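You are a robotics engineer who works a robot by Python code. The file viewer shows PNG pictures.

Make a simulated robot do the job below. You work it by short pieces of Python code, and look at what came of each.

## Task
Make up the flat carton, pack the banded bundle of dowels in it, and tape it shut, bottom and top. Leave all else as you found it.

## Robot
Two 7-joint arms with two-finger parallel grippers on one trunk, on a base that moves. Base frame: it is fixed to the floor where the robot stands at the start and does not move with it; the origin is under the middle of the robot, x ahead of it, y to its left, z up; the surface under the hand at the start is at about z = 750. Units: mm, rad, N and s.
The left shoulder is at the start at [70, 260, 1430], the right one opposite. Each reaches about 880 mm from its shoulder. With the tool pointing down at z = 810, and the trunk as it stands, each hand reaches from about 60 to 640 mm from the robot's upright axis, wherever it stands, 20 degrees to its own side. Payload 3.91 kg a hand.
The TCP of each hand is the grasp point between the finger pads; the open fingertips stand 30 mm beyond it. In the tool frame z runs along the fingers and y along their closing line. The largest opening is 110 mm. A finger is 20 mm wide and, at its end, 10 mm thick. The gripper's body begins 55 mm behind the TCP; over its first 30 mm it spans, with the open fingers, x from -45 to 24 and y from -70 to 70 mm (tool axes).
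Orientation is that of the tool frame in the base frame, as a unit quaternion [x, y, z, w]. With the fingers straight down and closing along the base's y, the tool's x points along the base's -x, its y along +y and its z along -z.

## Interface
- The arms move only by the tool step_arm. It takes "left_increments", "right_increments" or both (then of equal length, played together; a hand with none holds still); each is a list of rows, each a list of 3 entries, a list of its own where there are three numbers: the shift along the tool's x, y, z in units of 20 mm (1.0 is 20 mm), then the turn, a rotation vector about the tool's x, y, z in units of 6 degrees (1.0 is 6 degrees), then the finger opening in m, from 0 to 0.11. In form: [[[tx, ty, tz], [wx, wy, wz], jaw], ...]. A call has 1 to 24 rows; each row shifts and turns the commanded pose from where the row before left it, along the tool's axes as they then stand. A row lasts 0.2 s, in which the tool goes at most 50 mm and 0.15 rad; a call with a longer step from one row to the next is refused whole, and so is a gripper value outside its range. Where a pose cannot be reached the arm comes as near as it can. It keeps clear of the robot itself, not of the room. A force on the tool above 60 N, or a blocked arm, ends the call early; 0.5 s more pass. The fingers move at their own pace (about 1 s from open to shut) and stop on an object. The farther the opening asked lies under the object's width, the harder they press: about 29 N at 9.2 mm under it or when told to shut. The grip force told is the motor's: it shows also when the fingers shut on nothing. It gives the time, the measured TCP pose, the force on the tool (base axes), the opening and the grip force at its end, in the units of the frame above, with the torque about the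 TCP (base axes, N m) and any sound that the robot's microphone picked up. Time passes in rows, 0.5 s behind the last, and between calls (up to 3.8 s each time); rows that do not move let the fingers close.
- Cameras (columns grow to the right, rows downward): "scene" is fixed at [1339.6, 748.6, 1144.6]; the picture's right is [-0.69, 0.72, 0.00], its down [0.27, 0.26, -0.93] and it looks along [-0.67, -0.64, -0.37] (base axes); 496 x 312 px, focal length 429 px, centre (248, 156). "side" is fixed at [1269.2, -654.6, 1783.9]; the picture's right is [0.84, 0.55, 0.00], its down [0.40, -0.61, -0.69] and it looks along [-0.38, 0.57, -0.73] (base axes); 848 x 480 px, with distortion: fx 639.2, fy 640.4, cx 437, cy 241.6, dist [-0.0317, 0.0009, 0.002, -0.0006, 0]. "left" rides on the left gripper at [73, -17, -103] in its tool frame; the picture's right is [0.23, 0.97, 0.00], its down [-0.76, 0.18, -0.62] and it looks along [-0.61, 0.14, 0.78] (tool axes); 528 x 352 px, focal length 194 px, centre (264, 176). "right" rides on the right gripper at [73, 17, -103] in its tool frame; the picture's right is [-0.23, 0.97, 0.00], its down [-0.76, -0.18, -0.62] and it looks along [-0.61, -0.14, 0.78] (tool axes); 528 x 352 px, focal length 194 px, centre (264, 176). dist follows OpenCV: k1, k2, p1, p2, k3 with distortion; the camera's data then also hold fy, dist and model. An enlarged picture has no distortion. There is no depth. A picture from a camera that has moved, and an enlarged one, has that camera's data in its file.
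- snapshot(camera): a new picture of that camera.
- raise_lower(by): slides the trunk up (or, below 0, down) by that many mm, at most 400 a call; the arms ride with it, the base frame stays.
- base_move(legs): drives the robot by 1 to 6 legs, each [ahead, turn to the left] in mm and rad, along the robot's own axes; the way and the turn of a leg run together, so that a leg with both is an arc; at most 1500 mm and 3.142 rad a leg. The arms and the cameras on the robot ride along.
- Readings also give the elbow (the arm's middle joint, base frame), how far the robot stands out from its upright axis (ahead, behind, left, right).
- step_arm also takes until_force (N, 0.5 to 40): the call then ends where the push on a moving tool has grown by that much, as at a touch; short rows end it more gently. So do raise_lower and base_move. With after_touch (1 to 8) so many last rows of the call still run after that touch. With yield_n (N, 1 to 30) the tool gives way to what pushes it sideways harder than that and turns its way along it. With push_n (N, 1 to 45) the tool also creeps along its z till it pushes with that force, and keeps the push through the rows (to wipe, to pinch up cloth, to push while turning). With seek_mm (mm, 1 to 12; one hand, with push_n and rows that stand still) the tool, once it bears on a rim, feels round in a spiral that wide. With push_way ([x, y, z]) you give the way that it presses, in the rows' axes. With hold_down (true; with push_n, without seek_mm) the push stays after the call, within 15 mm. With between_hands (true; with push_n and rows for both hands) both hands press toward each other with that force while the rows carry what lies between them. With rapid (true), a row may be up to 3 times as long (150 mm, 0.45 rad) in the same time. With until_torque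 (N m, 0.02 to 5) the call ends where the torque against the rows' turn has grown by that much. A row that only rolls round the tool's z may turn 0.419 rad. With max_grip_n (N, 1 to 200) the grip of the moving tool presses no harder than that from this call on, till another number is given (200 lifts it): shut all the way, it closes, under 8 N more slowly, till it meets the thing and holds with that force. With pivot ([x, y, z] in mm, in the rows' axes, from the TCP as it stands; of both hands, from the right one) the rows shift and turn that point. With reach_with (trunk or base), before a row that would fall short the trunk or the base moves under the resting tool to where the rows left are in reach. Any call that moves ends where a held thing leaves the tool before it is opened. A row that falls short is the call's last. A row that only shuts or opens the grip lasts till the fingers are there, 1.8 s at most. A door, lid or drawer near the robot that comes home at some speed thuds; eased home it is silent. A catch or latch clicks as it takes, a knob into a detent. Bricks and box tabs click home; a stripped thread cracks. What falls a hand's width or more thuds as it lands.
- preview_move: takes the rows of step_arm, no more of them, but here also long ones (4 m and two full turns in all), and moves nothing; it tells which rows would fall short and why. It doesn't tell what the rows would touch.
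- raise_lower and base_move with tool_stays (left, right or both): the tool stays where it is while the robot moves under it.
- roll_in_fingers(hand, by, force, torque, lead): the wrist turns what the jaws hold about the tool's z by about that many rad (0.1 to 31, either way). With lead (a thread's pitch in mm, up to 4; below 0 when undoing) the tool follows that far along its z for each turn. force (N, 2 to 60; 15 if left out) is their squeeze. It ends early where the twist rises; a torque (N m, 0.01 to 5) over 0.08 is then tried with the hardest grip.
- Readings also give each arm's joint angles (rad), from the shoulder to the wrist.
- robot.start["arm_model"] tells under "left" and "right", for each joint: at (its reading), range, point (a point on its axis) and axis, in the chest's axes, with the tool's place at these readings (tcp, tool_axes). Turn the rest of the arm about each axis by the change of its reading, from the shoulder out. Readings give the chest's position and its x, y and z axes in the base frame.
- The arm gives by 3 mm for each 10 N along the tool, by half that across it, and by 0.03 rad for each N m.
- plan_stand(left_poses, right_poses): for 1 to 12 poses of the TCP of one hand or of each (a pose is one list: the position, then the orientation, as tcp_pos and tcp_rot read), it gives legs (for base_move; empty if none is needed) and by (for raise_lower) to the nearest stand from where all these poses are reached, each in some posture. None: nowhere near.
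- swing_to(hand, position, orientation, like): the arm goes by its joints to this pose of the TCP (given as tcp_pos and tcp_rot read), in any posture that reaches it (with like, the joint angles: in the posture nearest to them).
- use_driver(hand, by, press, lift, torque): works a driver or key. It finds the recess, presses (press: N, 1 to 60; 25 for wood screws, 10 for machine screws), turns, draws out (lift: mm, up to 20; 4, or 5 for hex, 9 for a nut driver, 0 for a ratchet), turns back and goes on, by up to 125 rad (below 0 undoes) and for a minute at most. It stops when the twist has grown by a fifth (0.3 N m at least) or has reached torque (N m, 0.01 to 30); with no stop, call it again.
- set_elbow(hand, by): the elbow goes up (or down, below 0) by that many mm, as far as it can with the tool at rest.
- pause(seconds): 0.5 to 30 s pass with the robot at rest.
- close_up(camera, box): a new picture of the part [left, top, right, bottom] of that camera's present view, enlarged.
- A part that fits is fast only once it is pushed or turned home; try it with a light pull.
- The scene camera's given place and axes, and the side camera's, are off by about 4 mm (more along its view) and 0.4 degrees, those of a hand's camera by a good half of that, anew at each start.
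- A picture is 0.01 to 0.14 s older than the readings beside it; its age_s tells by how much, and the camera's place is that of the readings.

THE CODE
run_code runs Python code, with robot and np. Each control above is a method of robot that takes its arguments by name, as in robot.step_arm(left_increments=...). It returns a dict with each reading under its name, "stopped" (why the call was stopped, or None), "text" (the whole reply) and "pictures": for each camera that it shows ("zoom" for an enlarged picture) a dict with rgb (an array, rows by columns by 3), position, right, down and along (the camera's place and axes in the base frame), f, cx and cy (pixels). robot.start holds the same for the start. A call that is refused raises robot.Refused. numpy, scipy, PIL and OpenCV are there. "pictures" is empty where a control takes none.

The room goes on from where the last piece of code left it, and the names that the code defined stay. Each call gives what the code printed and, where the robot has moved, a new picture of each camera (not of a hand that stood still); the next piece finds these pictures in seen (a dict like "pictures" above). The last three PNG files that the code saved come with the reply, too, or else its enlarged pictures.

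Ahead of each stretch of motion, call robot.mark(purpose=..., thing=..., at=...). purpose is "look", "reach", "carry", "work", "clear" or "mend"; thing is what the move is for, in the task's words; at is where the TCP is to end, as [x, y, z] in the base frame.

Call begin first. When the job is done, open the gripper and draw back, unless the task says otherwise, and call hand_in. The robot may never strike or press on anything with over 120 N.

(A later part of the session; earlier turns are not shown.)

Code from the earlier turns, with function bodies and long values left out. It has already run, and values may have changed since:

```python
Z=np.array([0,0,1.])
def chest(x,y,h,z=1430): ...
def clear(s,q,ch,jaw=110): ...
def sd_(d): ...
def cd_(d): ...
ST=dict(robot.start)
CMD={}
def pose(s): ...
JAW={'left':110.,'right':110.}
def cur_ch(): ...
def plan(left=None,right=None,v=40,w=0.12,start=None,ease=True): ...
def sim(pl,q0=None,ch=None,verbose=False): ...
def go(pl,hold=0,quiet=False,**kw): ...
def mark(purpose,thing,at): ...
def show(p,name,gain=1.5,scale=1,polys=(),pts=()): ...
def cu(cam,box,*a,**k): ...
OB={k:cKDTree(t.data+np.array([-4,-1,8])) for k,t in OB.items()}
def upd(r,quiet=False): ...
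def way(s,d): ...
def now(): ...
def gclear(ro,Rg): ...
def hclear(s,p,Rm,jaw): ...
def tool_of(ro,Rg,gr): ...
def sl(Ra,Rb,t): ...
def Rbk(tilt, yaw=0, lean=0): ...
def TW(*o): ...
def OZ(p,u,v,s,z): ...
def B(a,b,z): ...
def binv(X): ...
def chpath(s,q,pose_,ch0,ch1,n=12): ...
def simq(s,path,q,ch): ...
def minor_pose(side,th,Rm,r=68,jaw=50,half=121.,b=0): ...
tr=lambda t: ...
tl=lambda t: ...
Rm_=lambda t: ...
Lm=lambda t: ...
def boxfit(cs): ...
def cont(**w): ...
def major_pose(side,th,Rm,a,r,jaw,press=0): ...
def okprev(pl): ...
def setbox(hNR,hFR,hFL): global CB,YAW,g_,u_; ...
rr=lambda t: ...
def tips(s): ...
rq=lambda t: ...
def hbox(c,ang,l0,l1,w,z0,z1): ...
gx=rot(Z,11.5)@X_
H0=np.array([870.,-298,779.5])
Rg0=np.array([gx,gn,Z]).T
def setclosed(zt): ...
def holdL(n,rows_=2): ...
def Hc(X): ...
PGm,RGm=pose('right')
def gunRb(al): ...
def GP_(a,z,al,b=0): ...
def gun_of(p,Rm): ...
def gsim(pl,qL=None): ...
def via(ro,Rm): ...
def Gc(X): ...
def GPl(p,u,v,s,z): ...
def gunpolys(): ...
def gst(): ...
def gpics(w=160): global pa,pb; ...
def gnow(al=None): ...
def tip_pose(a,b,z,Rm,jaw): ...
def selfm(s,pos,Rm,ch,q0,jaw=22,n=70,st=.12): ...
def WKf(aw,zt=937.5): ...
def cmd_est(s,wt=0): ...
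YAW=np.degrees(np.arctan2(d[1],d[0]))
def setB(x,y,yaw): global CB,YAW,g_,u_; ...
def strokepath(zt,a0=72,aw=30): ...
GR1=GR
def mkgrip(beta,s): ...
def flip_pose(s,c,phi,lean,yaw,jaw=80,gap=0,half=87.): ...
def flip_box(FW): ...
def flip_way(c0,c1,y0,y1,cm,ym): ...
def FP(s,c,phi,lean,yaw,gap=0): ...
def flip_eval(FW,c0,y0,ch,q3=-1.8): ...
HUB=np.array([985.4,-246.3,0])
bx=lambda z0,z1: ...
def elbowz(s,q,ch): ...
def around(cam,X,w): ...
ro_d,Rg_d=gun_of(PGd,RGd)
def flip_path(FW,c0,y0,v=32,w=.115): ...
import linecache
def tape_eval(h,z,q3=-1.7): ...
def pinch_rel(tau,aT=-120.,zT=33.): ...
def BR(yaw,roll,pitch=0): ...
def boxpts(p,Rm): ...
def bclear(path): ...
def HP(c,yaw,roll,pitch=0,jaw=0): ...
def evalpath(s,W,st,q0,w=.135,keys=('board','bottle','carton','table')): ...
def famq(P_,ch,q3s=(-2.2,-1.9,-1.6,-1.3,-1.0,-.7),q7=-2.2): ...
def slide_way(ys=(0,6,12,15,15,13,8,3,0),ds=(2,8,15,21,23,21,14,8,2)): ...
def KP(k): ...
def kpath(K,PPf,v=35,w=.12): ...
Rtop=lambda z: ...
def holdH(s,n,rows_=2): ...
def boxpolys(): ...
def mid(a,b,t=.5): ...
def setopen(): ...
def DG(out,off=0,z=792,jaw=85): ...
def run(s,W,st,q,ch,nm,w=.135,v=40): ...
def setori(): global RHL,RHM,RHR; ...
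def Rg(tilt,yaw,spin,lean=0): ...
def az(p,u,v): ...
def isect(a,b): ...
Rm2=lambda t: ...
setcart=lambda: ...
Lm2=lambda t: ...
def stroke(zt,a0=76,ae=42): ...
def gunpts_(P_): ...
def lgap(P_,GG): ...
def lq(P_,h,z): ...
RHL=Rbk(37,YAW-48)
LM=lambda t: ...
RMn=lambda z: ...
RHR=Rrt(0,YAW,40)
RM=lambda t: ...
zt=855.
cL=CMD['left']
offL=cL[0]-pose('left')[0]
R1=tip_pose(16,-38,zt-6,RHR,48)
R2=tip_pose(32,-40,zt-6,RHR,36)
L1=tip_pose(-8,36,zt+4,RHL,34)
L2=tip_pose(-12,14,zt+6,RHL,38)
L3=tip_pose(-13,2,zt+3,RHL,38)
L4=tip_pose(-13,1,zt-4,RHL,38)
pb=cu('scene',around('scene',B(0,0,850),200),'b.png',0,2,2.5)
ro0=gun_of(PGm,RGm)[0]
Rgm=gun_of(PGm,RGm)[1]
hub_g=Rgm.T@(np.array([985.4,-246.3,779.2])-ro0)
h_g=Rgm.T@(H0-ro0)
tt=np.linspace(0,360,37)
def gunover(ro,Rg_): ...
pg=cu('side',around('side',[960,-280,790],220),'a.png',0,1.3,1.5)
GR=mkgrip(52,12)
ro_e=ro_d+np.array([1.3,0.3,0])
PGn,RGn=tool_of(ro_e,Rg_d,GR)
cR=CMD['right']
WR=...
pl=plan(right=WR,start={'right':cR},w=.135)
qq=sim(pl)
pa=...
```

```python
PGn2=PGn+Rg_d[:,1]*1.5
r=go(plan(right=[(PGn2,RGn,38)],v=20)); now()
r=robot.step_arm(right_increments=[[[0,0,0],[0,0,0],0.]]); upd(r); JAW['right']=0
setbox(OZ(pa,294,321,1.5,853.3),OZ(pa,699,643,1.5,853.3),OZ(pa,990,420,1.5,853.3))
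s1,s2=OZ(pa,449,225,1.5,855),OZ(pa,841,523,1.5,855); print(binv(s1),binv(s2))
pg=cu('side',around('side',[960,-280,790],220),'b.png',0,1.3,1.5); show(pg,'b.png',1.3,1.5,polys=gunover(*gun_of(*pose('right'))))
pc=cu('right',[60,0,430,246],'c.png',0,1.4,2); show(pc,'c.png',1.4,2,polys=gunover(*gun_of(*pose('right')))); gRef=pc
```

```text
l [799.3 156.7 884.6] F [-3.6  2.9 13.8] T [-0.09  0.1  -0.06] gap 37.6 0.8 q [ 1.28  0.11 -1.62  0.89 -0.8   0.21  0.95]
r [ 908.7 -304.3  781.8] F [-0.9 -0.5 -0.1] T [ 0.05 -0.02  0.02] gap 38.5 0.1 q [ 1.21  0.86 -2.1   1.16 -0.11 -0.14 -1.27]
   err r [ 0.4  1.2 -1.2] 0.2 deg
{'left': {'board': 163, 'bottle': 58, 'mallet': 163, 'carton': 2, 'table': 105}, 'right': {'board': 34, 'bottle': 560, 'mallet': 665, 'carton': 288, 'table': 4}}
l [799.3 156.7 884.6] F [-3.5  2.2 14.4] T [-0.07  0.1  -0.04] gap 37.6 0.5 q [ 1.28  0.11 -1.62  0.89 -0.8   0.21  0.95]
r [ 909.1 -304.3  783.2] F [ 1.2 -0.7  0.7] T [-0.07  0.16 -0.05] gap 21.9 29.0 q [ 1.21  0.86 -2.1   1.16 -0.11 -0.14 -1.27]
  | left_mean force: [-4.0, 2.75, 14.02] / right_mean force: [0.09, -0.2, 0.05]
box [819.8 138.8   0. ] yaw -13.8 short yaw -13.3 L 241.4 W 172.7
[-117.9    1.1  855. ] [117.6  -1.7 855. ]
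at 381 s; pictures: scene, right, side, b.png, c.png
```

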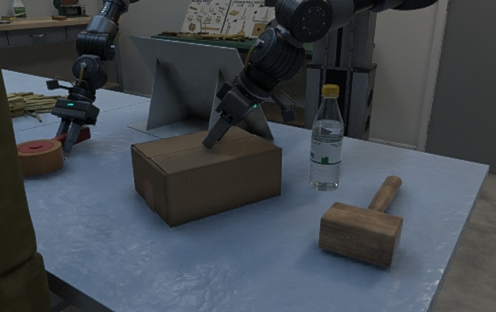

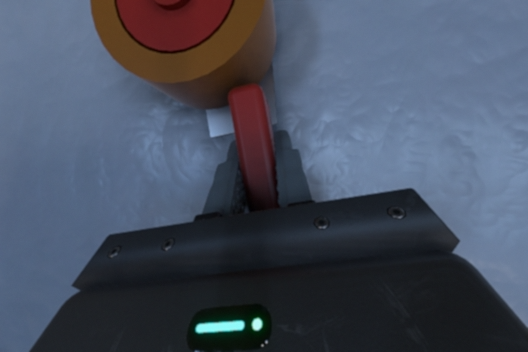

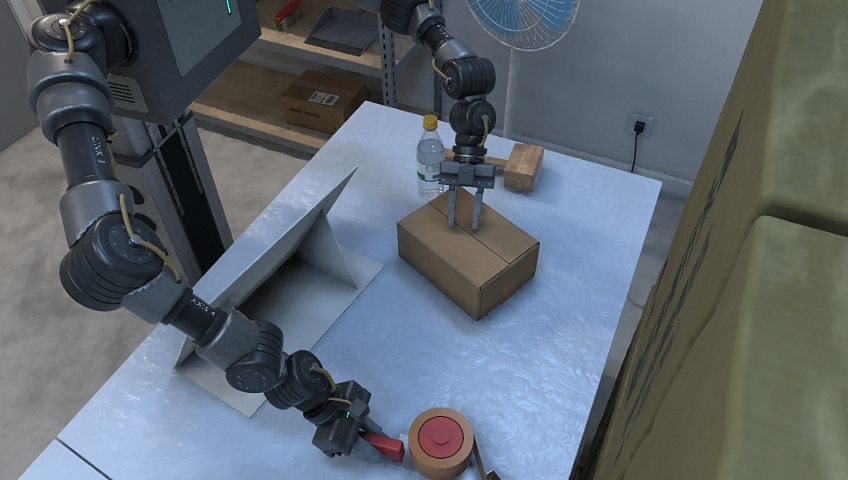

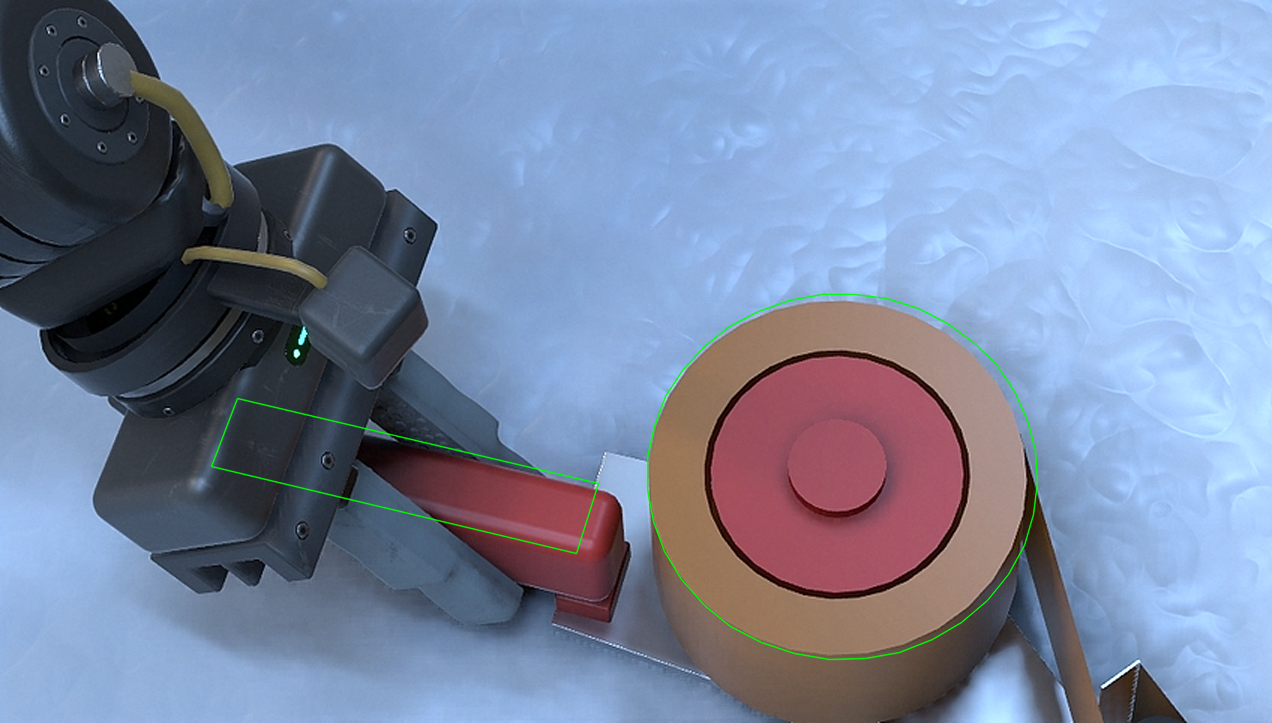

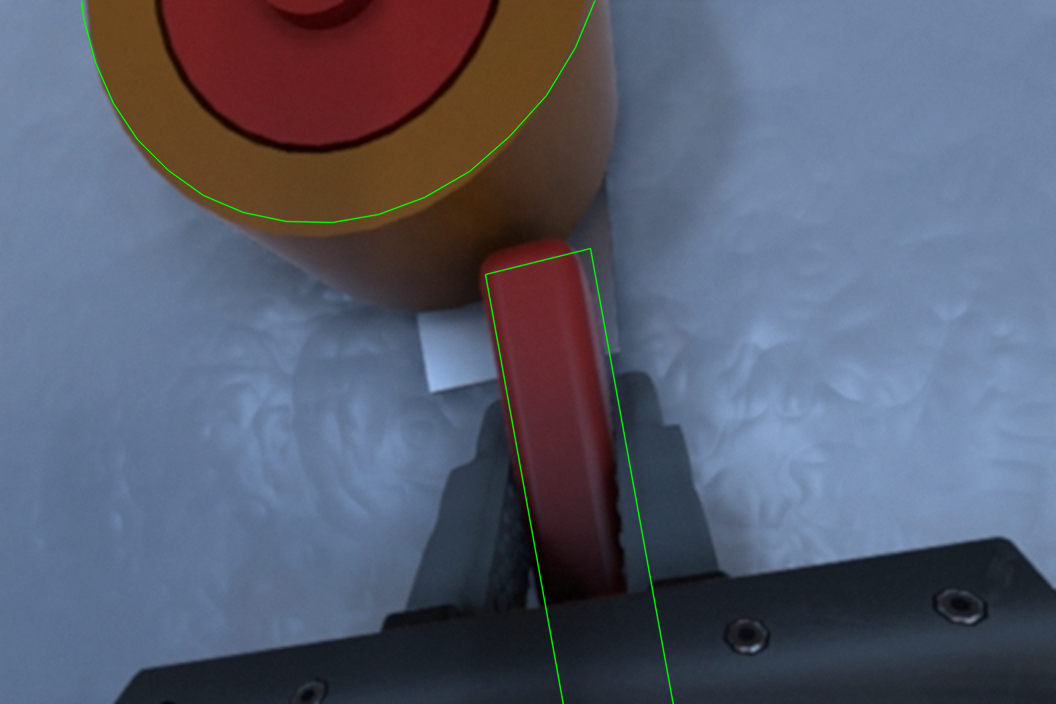

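```python
GR=mkgrip(52,13.5); setB(819.8,138.6,-14.2); setclosed(zt)
pR,RR=pose('right'); PGt,RGt=pR.copy(),RR.copy()
PW=GP_(165,zt-35,78); print(PW[0])
WR=[(pR+[5,3,70],RR,0),(np.array([945,-200,950.]),sl(RR,PW[1],.35),0),(np.array([965,-30,1035.]),sl(RR,PW[1],.85),0),PW]
pl=plan(right=WR,w=.125); qq=sim(pl); gsim(pl)
print([np.round(gun_of(p,Rm)[0]).astype(int).tolist() for p,Rm,j in pl['right']])
qL=np.array(ST['left_joint angles'])
for H,Zt in [(7,1395),(6,1390),(8,1400),(5,1400)]:
    c2=chest(169,-1,H,Zt); o={}
    for s,P_,q in (('left',pose('left'),qL),('right',PW,qq['right'])):
        q,e=chpath(s,q,P_,(169,-1,15.4,1271),(169,-1,H,1271)); q,e=chpath(s,q,P_,(169,-1,H,1271),(169,-1,H,Zt)); o[s]=q; print(H,Zt,s,q.round(2),round(e))
    S=stroke(zt,78); path=plan(right=S,start={'right':PW},v=12,w=.04)['right']; q_,mm,me,qs=simq('right',path,o['right'],c2); qs=np.array(qs)
    print('    e%d m%.2f st%.2f q4min %.2f b%d q6min %.2f q5max %.1f'%(me,mm,np.abs(np.diff(qs,axis=0)).max(),qs[:,3].min(),min(clear('right',a,c2,22)['board'] for a in qs[::2]),qs[:,5].min(),qs[:,4].max()))
```

```text
[ 967.047   97.834 1038.064]
sim right 22 rows err 0 margin 0.46 {'board': 49, 'bottle': 342, 'mallet': 398, 'carton': 160, 'table': 30} end [ 1.37  0.3  -1.28  0.76 -0.78  0.16  0.79]
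   arm-arm 157
   gun {'board': 157, 'bottle': 353, 'mallet': 342, 'carton': 31, 'table': 26, 'L': 146}
[[1124, -264, 779], [1125, -263, 804], [1128, -261, 844], [1134, -270, 858], [1139, -275, 864], [1142, -274, 866], [1144, -269, 865], [1143, -262, 862], [1140, -253, 858], [1134, -244, 854], [1126, -235, 850], [1116, -225, 847], [1105, -212, 844], [1092, -197, 842], [1079, -178, 839], [1064, -156, 837], [1049, -130, 834], [1035, -100, 831], [1020, -65, 827], [1008, -23, 823], [995, 29, 821], [985, 75, 820], [980, 98, 820]]
7 1395 left [ 1.08  0.22 -1.65  0.77 -0.61  0.23  0.85] 0
7 1395 right [ 1.31 -0.06 -2.19  0.34  0.    0.59  1.46] 24
    e19 m0.28 st0.28 q4min 0.32 b36 q6min -1.21 q5max 1.0
6 1390 left [ 1.08  0.26 -1.63  0.84 -0.61  0.2   0.87] 0
6 1390 right [ 1.32 -0.08 -2.2   0.34  0.    0.6   1.47] 26
    e279 m0.01 st1.30 q4min 0.04 b-24 q6min -0.23 q5max 0.0
8 1400 left [ 1.07  0.17 -1.67  0.7  -0.6   0.27  0.84] 0
8 1400 right [ 1.3  -0.04 -2.18  0.34  0.    0.59  1.45] 21
    e231 m0.01 st0.47 q4min 0.04 b-44 q6min -0.18 q5max 1.2
5 1400 left [ 1.06  0.28 -1.63  0.83 -0.59  0.2   0.86] 0
5 1400 right [ 1.31 -0.09 -2.19  0.34  0.    0.59  1.46] 34
    e30 m0.15 st0.32 q4min 0.18 b36 q6min -1.19 q5max 0.9
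at 381 s; pictures: none, as the robot has not moved
```

```python
PW=GP_(146,zt-48,78)
WR=[(pR+[5,3,70],RR,0),(np.array([945,-200,950.]),sl(RR,PW[1],.35),0),(np.array([962,-30,1032.]),sl(RR,PW[1],.85),0),GP_(162,zt-42,78,-18),PW]
pl=plan(right=WR,w=.125); qq=sim(pl); gsim(pl)
if okprev(pl):
    mark('carry','tape gun',PW[0]); r=go(pl); gst(); gpics(170)
    show(pa,'a.png',1.4,1.5,polys=gunpolys()+bx(750,853)); show(pb,'b.png',1.9,2.5,polys=gunpolys()+bx(750,853))
    pc=cu('right',[60,0,430,246],'c.png',0,1.4,2); show(pc,'c.png',1.4,2,polys=gunover(*gun_of(*pose('right'))))
```

```text
sim right 22 rows err 0 margin 0.46 {'board': 49, 'bottle': 322, 'mallet': 381, 'carton': 145, 'table': 30} end [ 1.32  0.34 -1.26  0.9  -0.75  0.08  0.83]
   arm-arm 137
   gun {'board': 158, 'bottle': 333, 'mallet': 330, 'carton': 12, 'table': 27, 'L': 124}
preview: every row is in reach
l [799.7 155.7 884.4] F [-3.6  2.1 14.2] T [-0.11  0.1  -0.06] gap 37.6 0.0 q [ 1.28  0.11 -1.62  0.89 -0.8   0.21  0.96]
r [ 945.   102.  1024.1] F [ 0.1  0.1 -4. ] T [ 0.04  0.17 -0.02] gap 21.9 29.0 q [ 1.32  0.36 -1.28  0.94 -0.73  0.08  0.85]
   err r [-3.6 -0.5 -1. ] 0.6 deg
   roller [144.    0.4 806.2] alpha 77.6 axis tilt -0.5 yaw 0.2 F [0.1 0.1 0.1] | L [-2.7  3.2 14.2] [-23.7  11.6 884.4]
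at 386 s; pictures: scene, right, side, a.png, b.png, c.png
```

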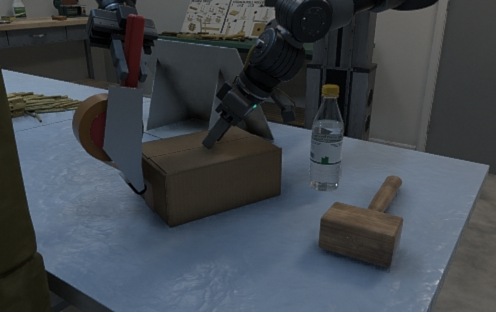

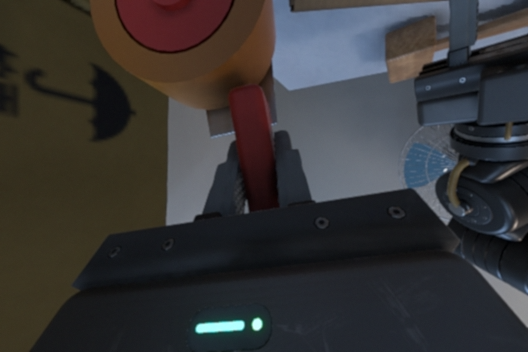

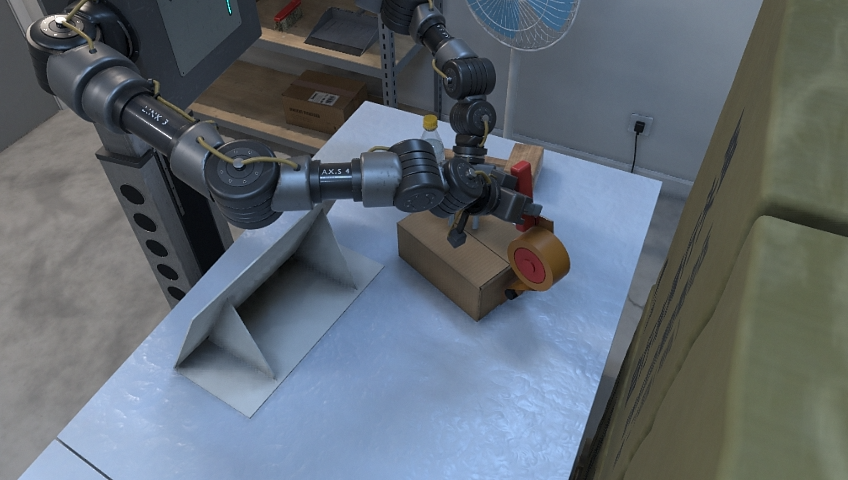

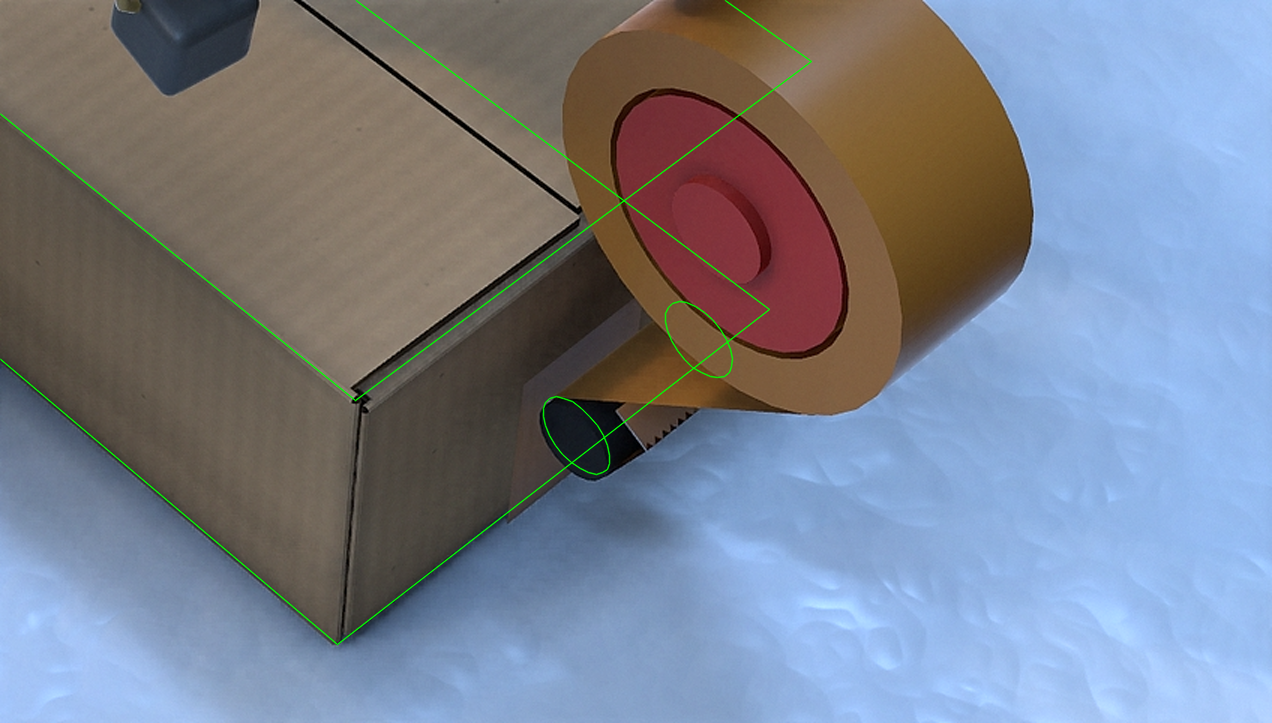

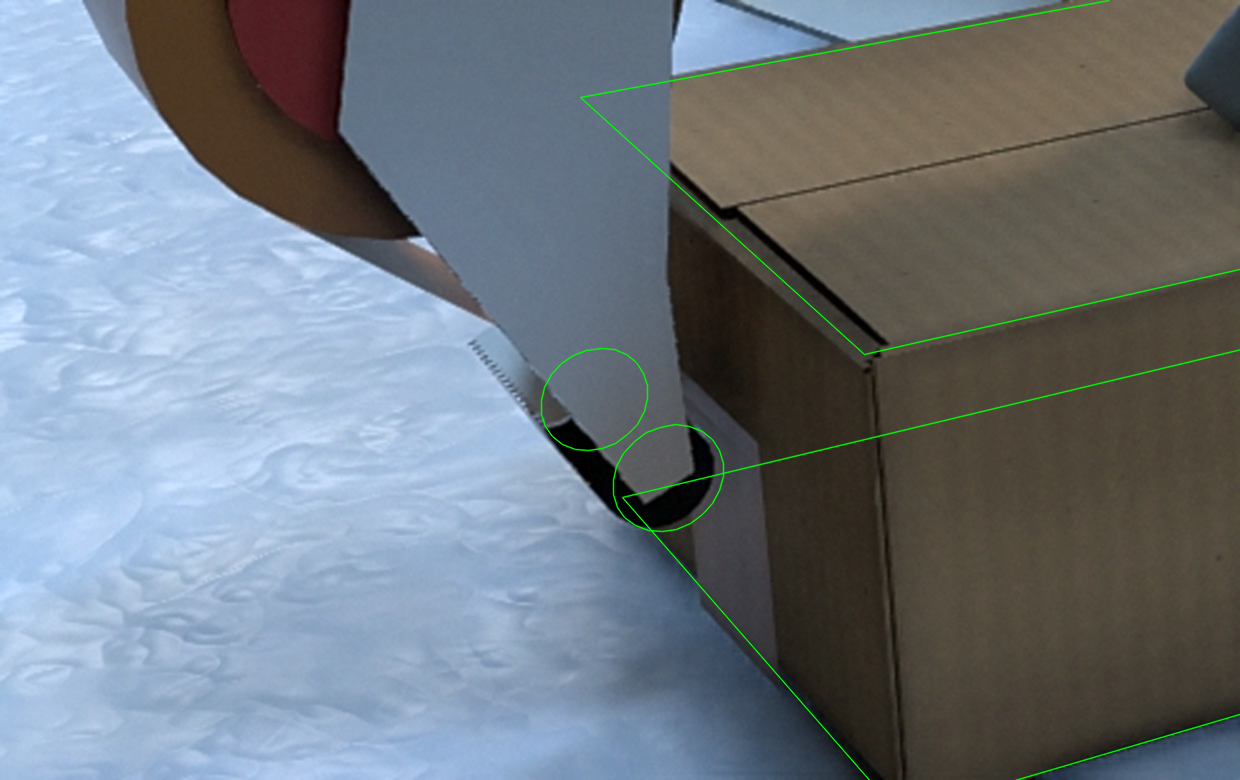

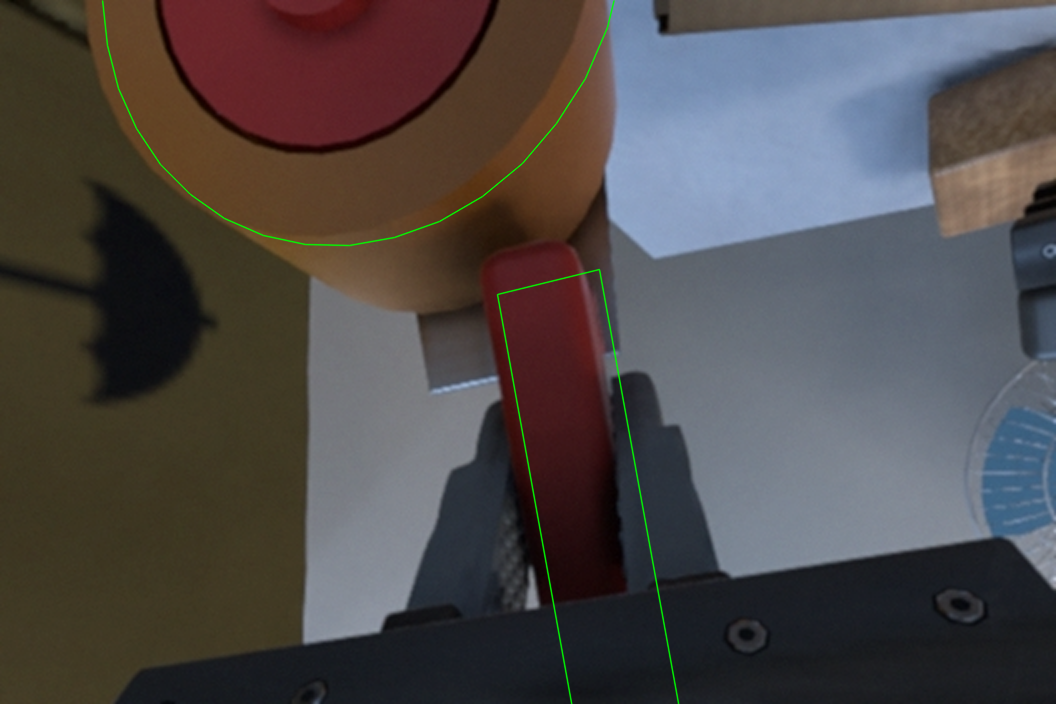

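```python
mark('work','tape',GP_(60,zt+12,70)[0])
pl=plan(right=[GP_(126,zt-48,78,1.5)],start={'right':CMD['right']},v=5); r=go(pl,hold=1); gst()
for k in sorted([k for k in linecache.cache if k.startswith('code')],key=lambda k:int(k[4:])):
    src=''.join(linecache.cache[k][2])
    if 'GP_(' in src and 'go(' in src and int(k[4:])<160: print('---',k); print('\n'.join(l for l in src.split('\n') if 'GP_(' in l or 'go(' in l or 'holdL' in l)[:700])
```

```text
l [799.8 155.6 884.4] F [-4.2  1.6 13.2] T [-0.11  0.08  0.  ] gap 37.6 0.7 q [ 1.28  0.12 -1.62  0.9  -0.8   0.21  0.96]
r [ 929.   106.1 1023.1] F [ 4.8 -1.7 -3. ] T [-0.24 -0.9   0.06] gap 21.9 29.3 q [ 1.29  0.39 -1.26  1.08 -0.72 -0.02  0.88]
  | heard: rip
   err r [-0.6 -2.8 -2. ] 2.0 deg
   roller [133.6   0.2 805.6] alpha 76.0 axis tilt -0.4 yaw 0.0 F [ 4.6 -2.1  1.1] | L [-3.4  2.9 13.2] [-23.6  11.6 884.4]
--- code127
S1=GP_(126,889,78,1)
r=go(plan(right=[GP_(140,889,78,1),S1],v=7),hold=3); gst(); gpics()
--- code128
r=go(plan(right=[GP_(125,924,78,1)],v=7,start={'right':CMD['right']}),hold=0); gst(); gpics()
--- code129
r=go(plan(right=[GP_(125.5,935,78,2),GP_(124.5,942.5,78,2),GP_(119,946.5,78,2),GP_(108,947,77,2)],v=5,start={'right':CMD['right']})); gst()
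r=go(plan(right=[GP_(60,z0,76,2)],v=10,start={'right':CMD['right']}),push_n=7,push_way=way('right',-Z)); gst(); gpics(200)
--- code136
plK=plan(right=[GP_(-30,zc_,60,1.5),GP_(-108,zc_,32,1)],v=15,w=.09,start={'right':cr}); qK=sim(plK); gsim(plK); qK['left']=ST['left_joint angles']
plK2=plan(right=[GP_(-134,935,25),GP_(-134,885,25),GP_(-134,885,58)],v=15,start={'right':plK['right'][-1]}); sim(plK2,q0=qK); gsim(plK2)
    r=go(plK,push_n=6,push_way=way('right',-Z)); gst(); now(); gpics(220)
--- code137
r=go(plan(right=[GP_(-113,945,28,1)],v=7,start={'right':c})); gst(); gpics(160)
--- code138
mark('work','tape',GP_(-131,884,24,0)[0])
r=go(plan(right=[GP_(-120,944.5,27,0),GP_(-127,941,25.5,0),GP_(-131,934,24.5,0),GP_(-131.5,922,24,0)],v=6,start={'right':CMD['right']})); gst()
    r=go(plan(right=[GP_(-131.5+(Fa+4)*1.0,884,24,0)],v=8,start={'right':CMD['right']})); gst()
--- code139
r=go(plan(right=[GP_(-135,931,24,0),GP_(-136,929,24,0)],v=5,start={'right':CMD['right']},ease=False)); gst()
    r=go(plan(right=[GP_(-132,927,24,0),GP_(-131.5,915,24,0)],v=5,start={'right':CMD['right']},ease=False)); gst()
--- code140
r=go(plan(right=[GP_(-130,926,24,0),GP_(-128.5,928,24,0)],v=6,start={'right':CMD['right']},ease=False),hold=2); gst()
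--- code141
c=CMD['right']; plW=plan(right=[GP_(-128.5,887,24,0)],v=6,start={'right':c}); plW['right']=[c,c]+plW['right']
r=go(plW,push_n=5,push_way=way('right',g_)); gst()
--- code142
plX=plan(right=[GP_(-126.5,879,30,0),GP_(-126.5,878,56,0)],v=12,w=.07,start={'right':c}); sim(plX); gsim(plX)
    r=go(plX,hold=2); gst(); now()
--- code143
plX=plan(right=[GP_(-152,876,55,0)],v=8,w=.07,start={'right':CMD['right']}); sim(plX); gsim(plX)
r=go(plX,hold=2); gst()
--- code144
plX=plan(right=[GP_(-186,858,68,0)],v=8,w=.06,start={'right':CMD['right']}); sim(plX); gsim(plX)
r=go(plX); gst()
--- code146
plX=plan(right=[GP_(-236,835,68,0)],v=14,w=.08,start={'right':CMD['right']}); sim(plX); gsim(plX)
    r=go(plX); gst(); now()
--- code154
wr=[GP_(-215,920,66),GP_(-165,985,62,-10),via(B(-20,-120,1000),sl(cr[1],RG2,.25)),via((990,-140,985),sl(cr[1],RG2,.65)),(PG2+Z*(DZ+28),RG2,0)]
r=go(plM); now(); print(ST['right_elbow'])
at 388 s; pictures: scene, right, side
```

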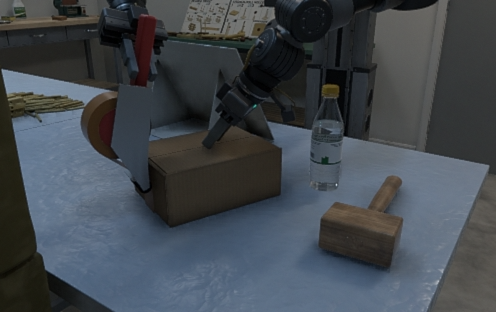

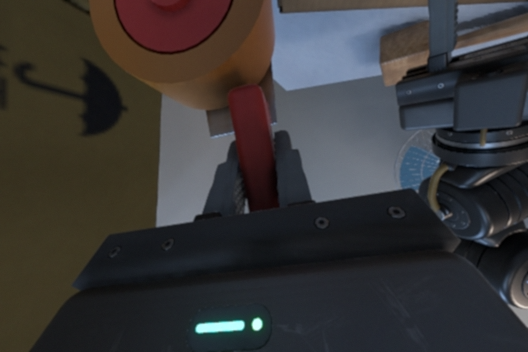

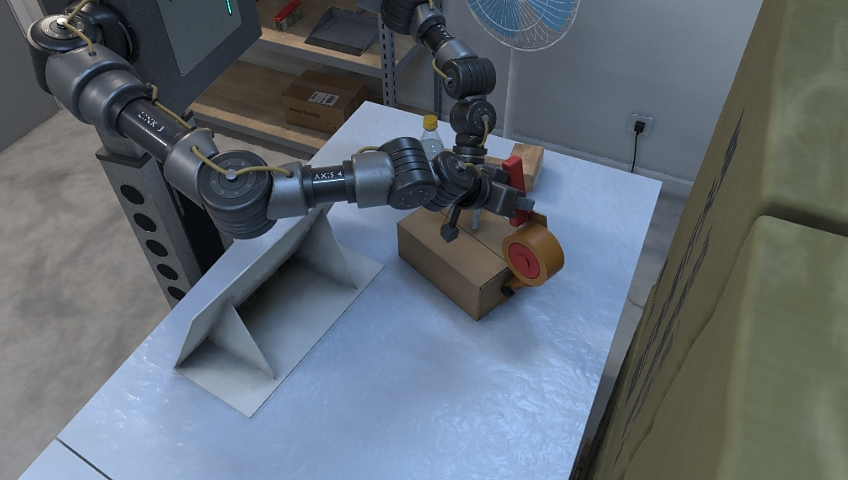

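```python
pl=plan(right=[GP_(125.5,zt-14,78,2),GP_(125.5,zt-3,78,2),GP_(124.5,zt+4.5,78,2),GP_(119,zt+8.5,78,2),GP_(108,zt+9.5,77,2)],v=6,start={'right':CMD['right']})
r=go(pl); gst()
pl=plan(right=[GP_(62,zt+9.5,75,2)],v=10,start={'right':CMD['right']}); sim(pl); gsim(pl)
if ST['right_force'][2]>-2.5:
    r=go(pl,push_n=7,push_way=way('right',-Z)); gst()
gpics(200)
```

```text
l [799.7 155.7 884.4] F [-2.4  1.4 14.5] T [-0.12  0.11 -0.04] gap 37.6 0.4 q [ 1.28  0.11 -1.62  0.89 -0.8   0.21  0.96]
r [ 905.9  111.4 1082. ] F [ 0.4  0.3 -0.4] T [-0.05  0.04  0.01] gap 21.9 28.9 q [ 1.35  0.43 -1.2   1.23 -0.83 -0.1   1.01]
  | heard: rip, rip
   err r [-2.7 -3.3 -0.3] 0.5 deg
   roller [105.   -0.5 864.1] alpha 77.3 axis tilt -0.4 yaw 0.0 F [0.5 0.2 3.7] | L [-1.8  2.1 14.5] [-23.7  11.6 884.4]
sim right 7 rows err 0 margin 0.63 {'board': 120, 'bottle': 266, 'mallet': 370, 'carton': 201, 'table': 306} end [ 1.31  0.45 -1.2   1.46 -0.83 -0.26  1.11]
   arm-arm 103
   gun {'board': 232, 'bottle': 257, 'mallet': 284, 'carton': -3, 'table': 102, 'L': 39}
l [799.7 155.6 884.4] F [-2.   1.4 13. ] T [-0.12  0.1  -0.06] gap 37.6 0.2 q [ 1.28  0.11 -1.62  0.89 -0.8   0.21  0.95]
r [ 853.9  124.6 1081. ] F [ 0.9 -0.2  4.1] T [-0.11 -0.2   0.01] gap 21.9 29.3 q [ 1.3   0.47 -1.19  1.49 -0.83 -0.28  1.11]
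  | heard: rip
   err r [-2.7 -3.2 -0.6] 0.7 deg
   roller [ 61.9   0.  864.1] alpha 74.5 axis tilt -0.5 yaw 0.1 F [ 0.9 -0.3  8.2] | L [-1.4  2.  13. ] [-23.7  11.5 884.4]
at 393 s; pictures: scene, right, side, a.png, b.png
```

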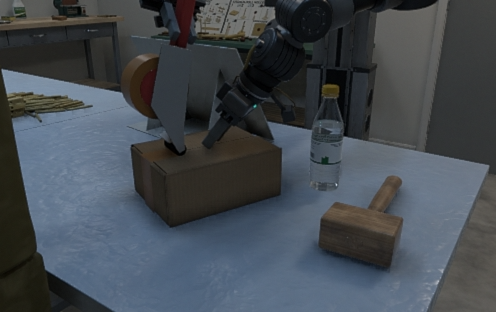

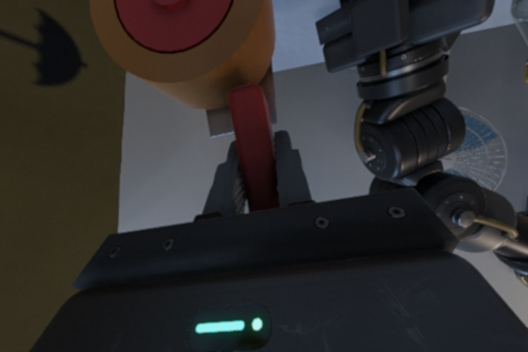

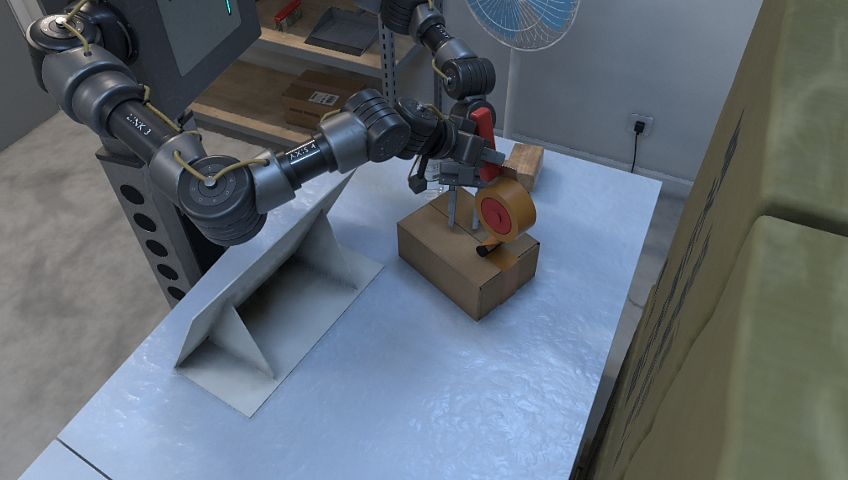

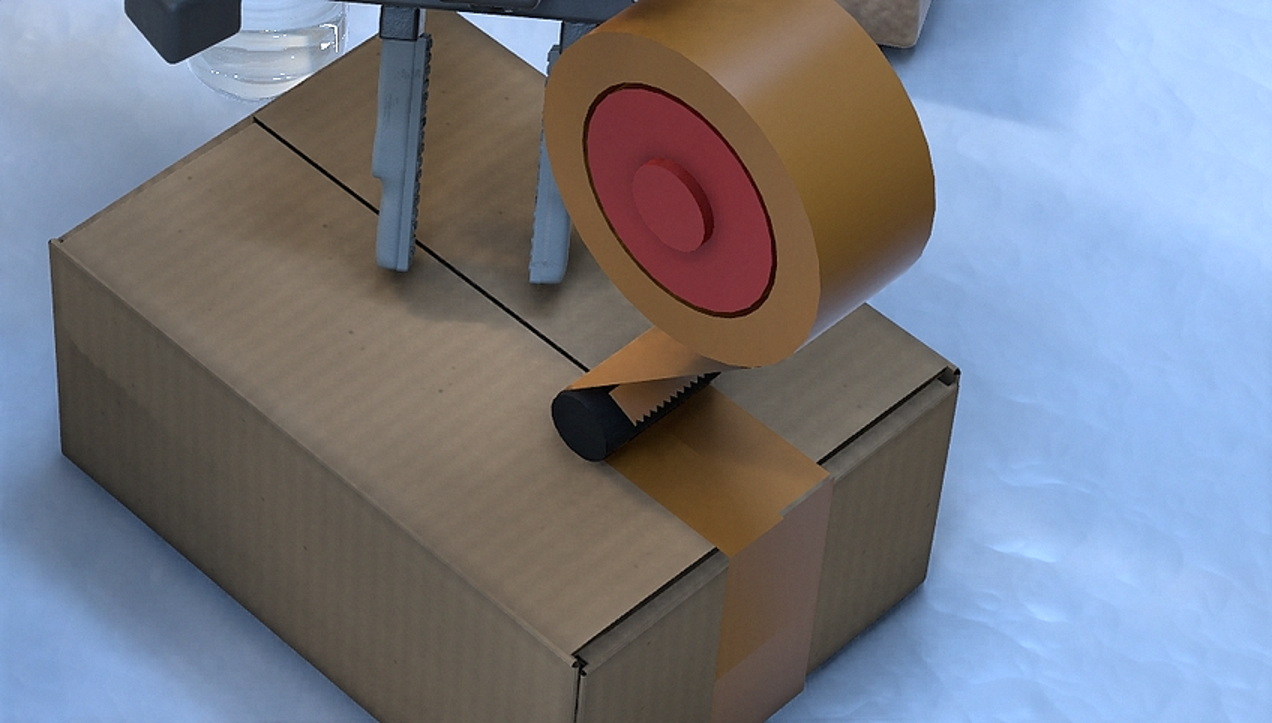

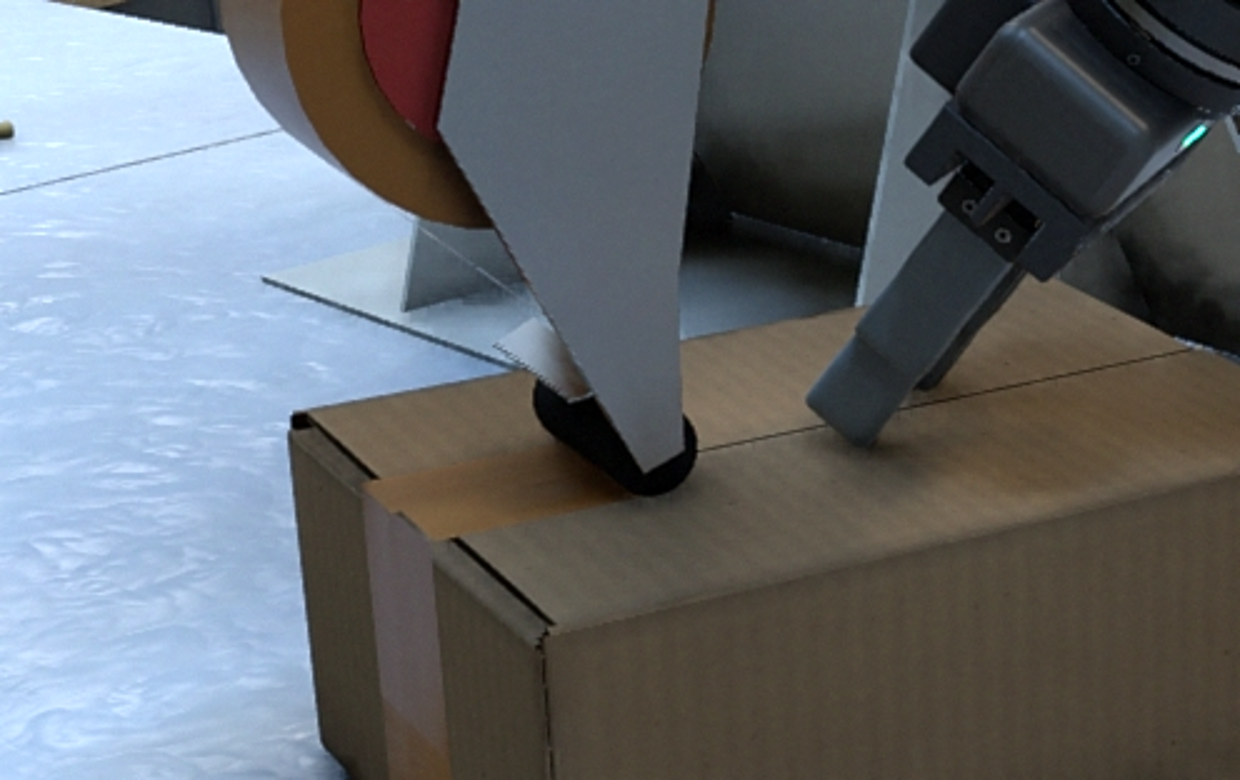

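```python
zr=864.1
print('hand-board by alpha (rows a)',list(range(20,85,8)))
for a,z in [(0,zr),(-40,zr),(-70,zr),(-95,zr),(-122,zr),(-134,zt-10),(-134,zt-50),(-180,zt-50),(-230,zt-45)]:
    o=[]
    for al in range(20,85,8):
        P_=GP_(a,z,al); c=hclear('right',P_[0],P_[1],22); g=gclear(*gun_of(P_[0],P_[1])); o.append('%3d/%3d/%3d'%(c['board'],min(c['bottle'],g['bottle']),g['carton']))
    print(a,round(z),'  '.join(o))
qR=np.array(ST['right_joint angles']); qL=np.array(ST['left_joint angles']); Pc=(*pose('right'),0)
def stroke2(ae=42,a1=70,a2=62,a3=50): return [GP_(0,zr,73),GP_(-60,zr,a1),GP_(-95,zr,a2),GP_(-122,zr,a3),GP_(-136,zt-5,ae+1),GP_(-134,zt-50,ae)]
for H,Zt in [(7,1395),(7,1415),(4,1400),(4,1420),(0,1410),(0,1428)]:
    c2=chest(169,-1,H,Zt); q,e=chpath('right',qR,Pc,(169,-1,15.4,1271),(169,-1,H,1271)); q,e=chpath('right',q,Pc,(169,-1,H,1271),(169,-1,H,Zt)); print(H,Zt,q.round(2),round(e),'L',[lq(tip_pose(a,64,zt,Rbk(t,YAW+d),56),H,Zt) for a,t,d in [(-28,40,-60),(-28,45,-50),(-10,45,-50)]])
    for args in [(42,70,62,50),(34,62,50,38)]:
        path=plan(right=stroke2(*args),start={'right':Pc},v=12,w=.04)['right']; q_,mm,me,qs=simq('right',path,q,c2); qs=np.array(qs)
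        print('    e%d m%.2f st%.2f q4min %.2f b%d q6min %.2f q5max %.1f'%(me,mm,np.abs(np.diff(qs,axis=0)).max(),qs[:,3].min(),min(clear('right',a,c2,22)['board'] for a in qs),qs[:,5].min(),qs[:,4].max()),q_.round(2))
```

```text
hand-board by alpha (rows a) [20, 28, 36, 44, 52, 60, 68, 76, 84]
0 864  -5/ 69/ -3   -7/ 78/ -3  -12/ 92/ -3   -6/113/ -3   23/136/ -3   53/161/ -3   82/187/ -3  111/199/ -3  139/199/ -3
-40 864  28/ 61/ -3   27/ 64/ -3   23/ 74/ -3   14/ 90/ -3   13/111/ -3   31/134/ -3   55/155/ -3   80/162/ -3  106/162/ -3
-70 864  54/ 62/ -2   53/ 65/ -2   49/ 69/ -2   40/ 81/ -2   29/ 98/ -2   29/115/ -2   42/130/ -2   62/135/ -2   84/135/ -2
-95 864  75/ 54/ -2   75/ 61/ -2   71/ 68/ -2   62/ 76/ -2   49/ 85/ -2   40/ 97/ -2   40/110/ -2   51/114/ -2   68/114/ -2
-122 864  99/ 49/ -3   99/ 54/ -3   94/ 60/ -3   86/ 64/ -3   73/ 71/ -3   58/ 80/ -3   48/ 91/ -3   48/ 93/ -3   56/ 93/ -3
-134 845 101/ 45/  0  101/ 47/  0   96/ 51/  0   87/ 57/  0   74/ 63/  0   58/ 71/  0   40/ 80/  0   31/ 84/  0   34/ 84/  0
-134 805  83/ 44/  0   82/ 44/  0   78/ 45/  0   69/ 48/  0   56/ 54/  0   39/ 61/  0   19/ 70/  0   -4/ 80/  0   -2/ 84/  0
-180 805 123/ 44/ 46  122/ 44/ 46  118/ 44/ 46  109/ 44/ 46   96/ 44/ 46   79/ 46/ 38   59/ 49/ 28   36/ 55/ 17    9/ 56/  7
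-230 810 169/ 47/ 96  168/ 47/ 96  164/ 47/ 96  155/ 46/ 96  142/ 45/ 92  125/ 45/ 78  105/ 44/ 64   82/ 45/ 49   56/ 45/ 34
7 1395 [ 1.16  0.21 -1.32  1.15 -0.59 -0.15  0.82] 0 L [' -- ', '0.68', '0.41']
    e0 m0.33 st0.18 q4min 1.18 b36 q6min -1.20 q5max 1.0 [ 0.88 -0.06 -2.22  1.63  0.99 -1.04 -0.11]
    e0 m0.14 st0.19 q4min 1.18 b29 q6min -1.17 q5max 1.3 [ 0.72 -0.11 -2.22  1.49  1.19 -0.93 -0.42]
7 1415 [ 1.14  0.2  -1.33  1.11 -0.56 -0.13  0.78] 0 L [' -- ', '0.50', ' -- ']
    e0 m0.34 st0.16 q4min 1.14 b36 q6min -1.12 q5max 1.0 [ 0.84 -0.06 -2.22  1.57  0.95 -0.99 -0.08]
    e0 m0.21 st0.15 q4min 1.14 b29 q6min -1.10 q5max 1.3 [ 0.69 -0.11 -2.22  1.42  1.14 -0.88 -0.36]
4 1400 [ 1.17  0.12 -1.34  1.05 -0.59 -0.11  0.78] 0 L ['0.34', '0.78', '0.61']
    e0 m0.30 st0.16 q4min 1.08 b36 q6min -1.15 q5max 0.9 [ 0.88 -0.09 -2.22  1.59  0.89 -1.01 -0.03]
    e0 m0.26 st0.16 q4min 1.08 b29 q6min -1.13 q5max 1.2 [ 0.72 -0.13 -2.22  1.46  1.1  -0.9  -0.36]
4 1420 [ 1.15  0.11 -1.36  1.   -0.55 -0.08  0.75] 0 L [' -- ', '0.65', '0.37']
    e0 m0.31 st0.14 q4min 1.04 b36 q6min -1.08 q5max 0.9 [ 0.84 -0.09 -2.22  1.53  0.87 -0.96 -0.01]
    e0 m0.27 st0.14 q4min 1.04 b29 q6min -1.07 q5max 1.1 [ 0.68 -0.13 -2.22  1.39  1.06 -0.85 -0.31]
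0 1410 [ 1.19 -0.   -1.38  0.88 -0.57 -0.02  0.73] 0 L ['0.63', '0.88', '0.74']
    e0 m0.26 st0.13 q4min 0.93 b36 q6min -1.08 q5max 0.8 [ 0.87 -0.14 -2.22  1.53  0.77 -0.96  0.05]
    e0 m0.23 st0.15 q4min 0.93 b29 q6min -1.08 q5max 1.1 [ 0.7  -0.17 -2.22  1.39  0.99 -0.85 -0.28]
0 1428 [ 1.16 -0.02 -1.39  0.83 -0.55  0.    0.7 ] 0 L ['0.43', '0.77', '0.61']
    e0 m0.27 st0.12 q4min 0.88 b36 q6min -1.02 q5max 0.8 [ 0.83 -0.14 -2.22  1.47  0.77 -0.91  0.06]
    e0 m0.23 st0.12 q4min 0.88 b29 q6min -1.01 q5max 1.0 [ 0.67 -0.17 -2.22  1.33  0.96 -0.81 -0.25]
at 393 s; pictures: none, as the robot has not moved
```

```python
RS=Rbk(44,YAW-53); LS=lambda z: tip_pose(-20,70,z,RS,22)
GB=[gunpts_(p) for p in plan(right=[GP_(0,zr,77),GP_(-70,zr,77),GP_(-95,zr,72),GP_(-114,zr,48),GP_(-134,zt-50,42)],start={'right':Pc},v=12,w=.06)['right']]
print('gun gap',lgap(LS(zt),GB),hclear('left',*LS(zt)),lq(LS(zt+10),15.4,1271),lq(LS(zt),3,1405))
pL,RL=pose('left')
pl=plan(left=[(pL+Z*14,RL,36),LS(zt+12)],start={'left':cmd_est('left')},v=14,w=.06); sim(pl)
mark('clear','long top flaps',LS(zt)[0]); r=go(pl); gst()
r=robot.base_move(legs=[[0,float(np.radians(-12))]],tool_stays='both'); upd(r); gst()
r=robot.raise_lower(by=134,tool_stays='both'); upd(r); gst(); print(ST['robot x, y, heading'],cur_ch()[0]); now()
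gpics(230)
```

```text
gun gap 23 {'board': 232, 'bottle': 74, 'mallet': 99, 'carton': 2} 0.74 0.61
sim left 8 rows err 0 margin 0.51 {'board': 158, 'bottle': 60, 'mallet': 109, 'carton': 5, 'table': 110} end [ 1.3   0.17 -1.65  0.73 -0.76  0.5   0.79]
   arm-arm 90
l [812.3 225.  895.8] F [ 0.4 -0.1  0.6] T [ 0.01 -0.03 -0.02] gap 23.6 0.1 q [ 1.29  0.18 -1.63  0.75 -0.78  0.47  0.79]
r [ 854.3  125.  1081.2] F [-0.7 -0.5  5.4] T [-0.11 -0.05  0.01] gap 21.9 29.4 q [ 1.3   0.46 -1.18  1.49 -0.83 -0.28  1.11]
   err l [0.  1.1 0.3] 0.6 deg
   roller [ 61.8   0.1 864.3] alpha 74.6 axis tilt -0.4 yaw 0.1 F [-0.7 -0.4  9.5] | L [ 0.3 -0.2  0.6] [-28.5  81.9 895.8]
l [813.  222.3 895.9] F [0.  0.2 0. ] T [0.03 0.01 0.  ] gap 23.6 0.1 q [ 1.21  0.59 -1.5   1.16 -0.75  0.28  0.89]
r [ 853.3  122.7 1081.3] F [ 0.1 -0.7  6.9] T [-0.27 -0.14 -0.03] gap 21.9 28.5 q [ 1.35  0.14 -1.23  1.18 -0.82 -0.17  0.96]
   roller [ 61.7  -3.6 864.4] alpha 74.6 axis tilt -0.1 yaw -0.3 F [ 0.1 -0.7 11. ] | L [0.1 0.2 0. ] [-27.1  79.5 895.9]
l [813.8 221.9 894.7] F [-1.2 -0.2  0.5] T [0.03 0.01 0.03] gap 23.6 0.1 q [ 1.05  0.37 -1.63  0.68 -0.56  0.49  0.72]
r [ 853.6  123.2 1081.4] F [0.5 0.5 1. ] T [0.02 0.   0.  ] gap 21.9 29.2 q [ 1.17  0.1  -1.33  1.02 -0.6  -0.11  0.76]
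   roller [ 61.9  -3.1 864.5] alpha 74.6 axis tilt -0.1 yaw -0.3 F [0.5 0.4 5.1] | L [-1.2  0.2  0.5] [-26.3  79.3 894.7]
[171.6, 0.6, 0.057] [ 169.1   -1.1 1404.1]
{'left': {'board': 227, 'bottle': 78, 'mallet': 110, 'carton': 13, 'table': 117}, 'right': {'board': 158, 'bottle': 263, 'mallet': 367, 'carton': 199, 'table': 304}}
at 400 s; pictures: scene, left, side, a.png, b.png
```

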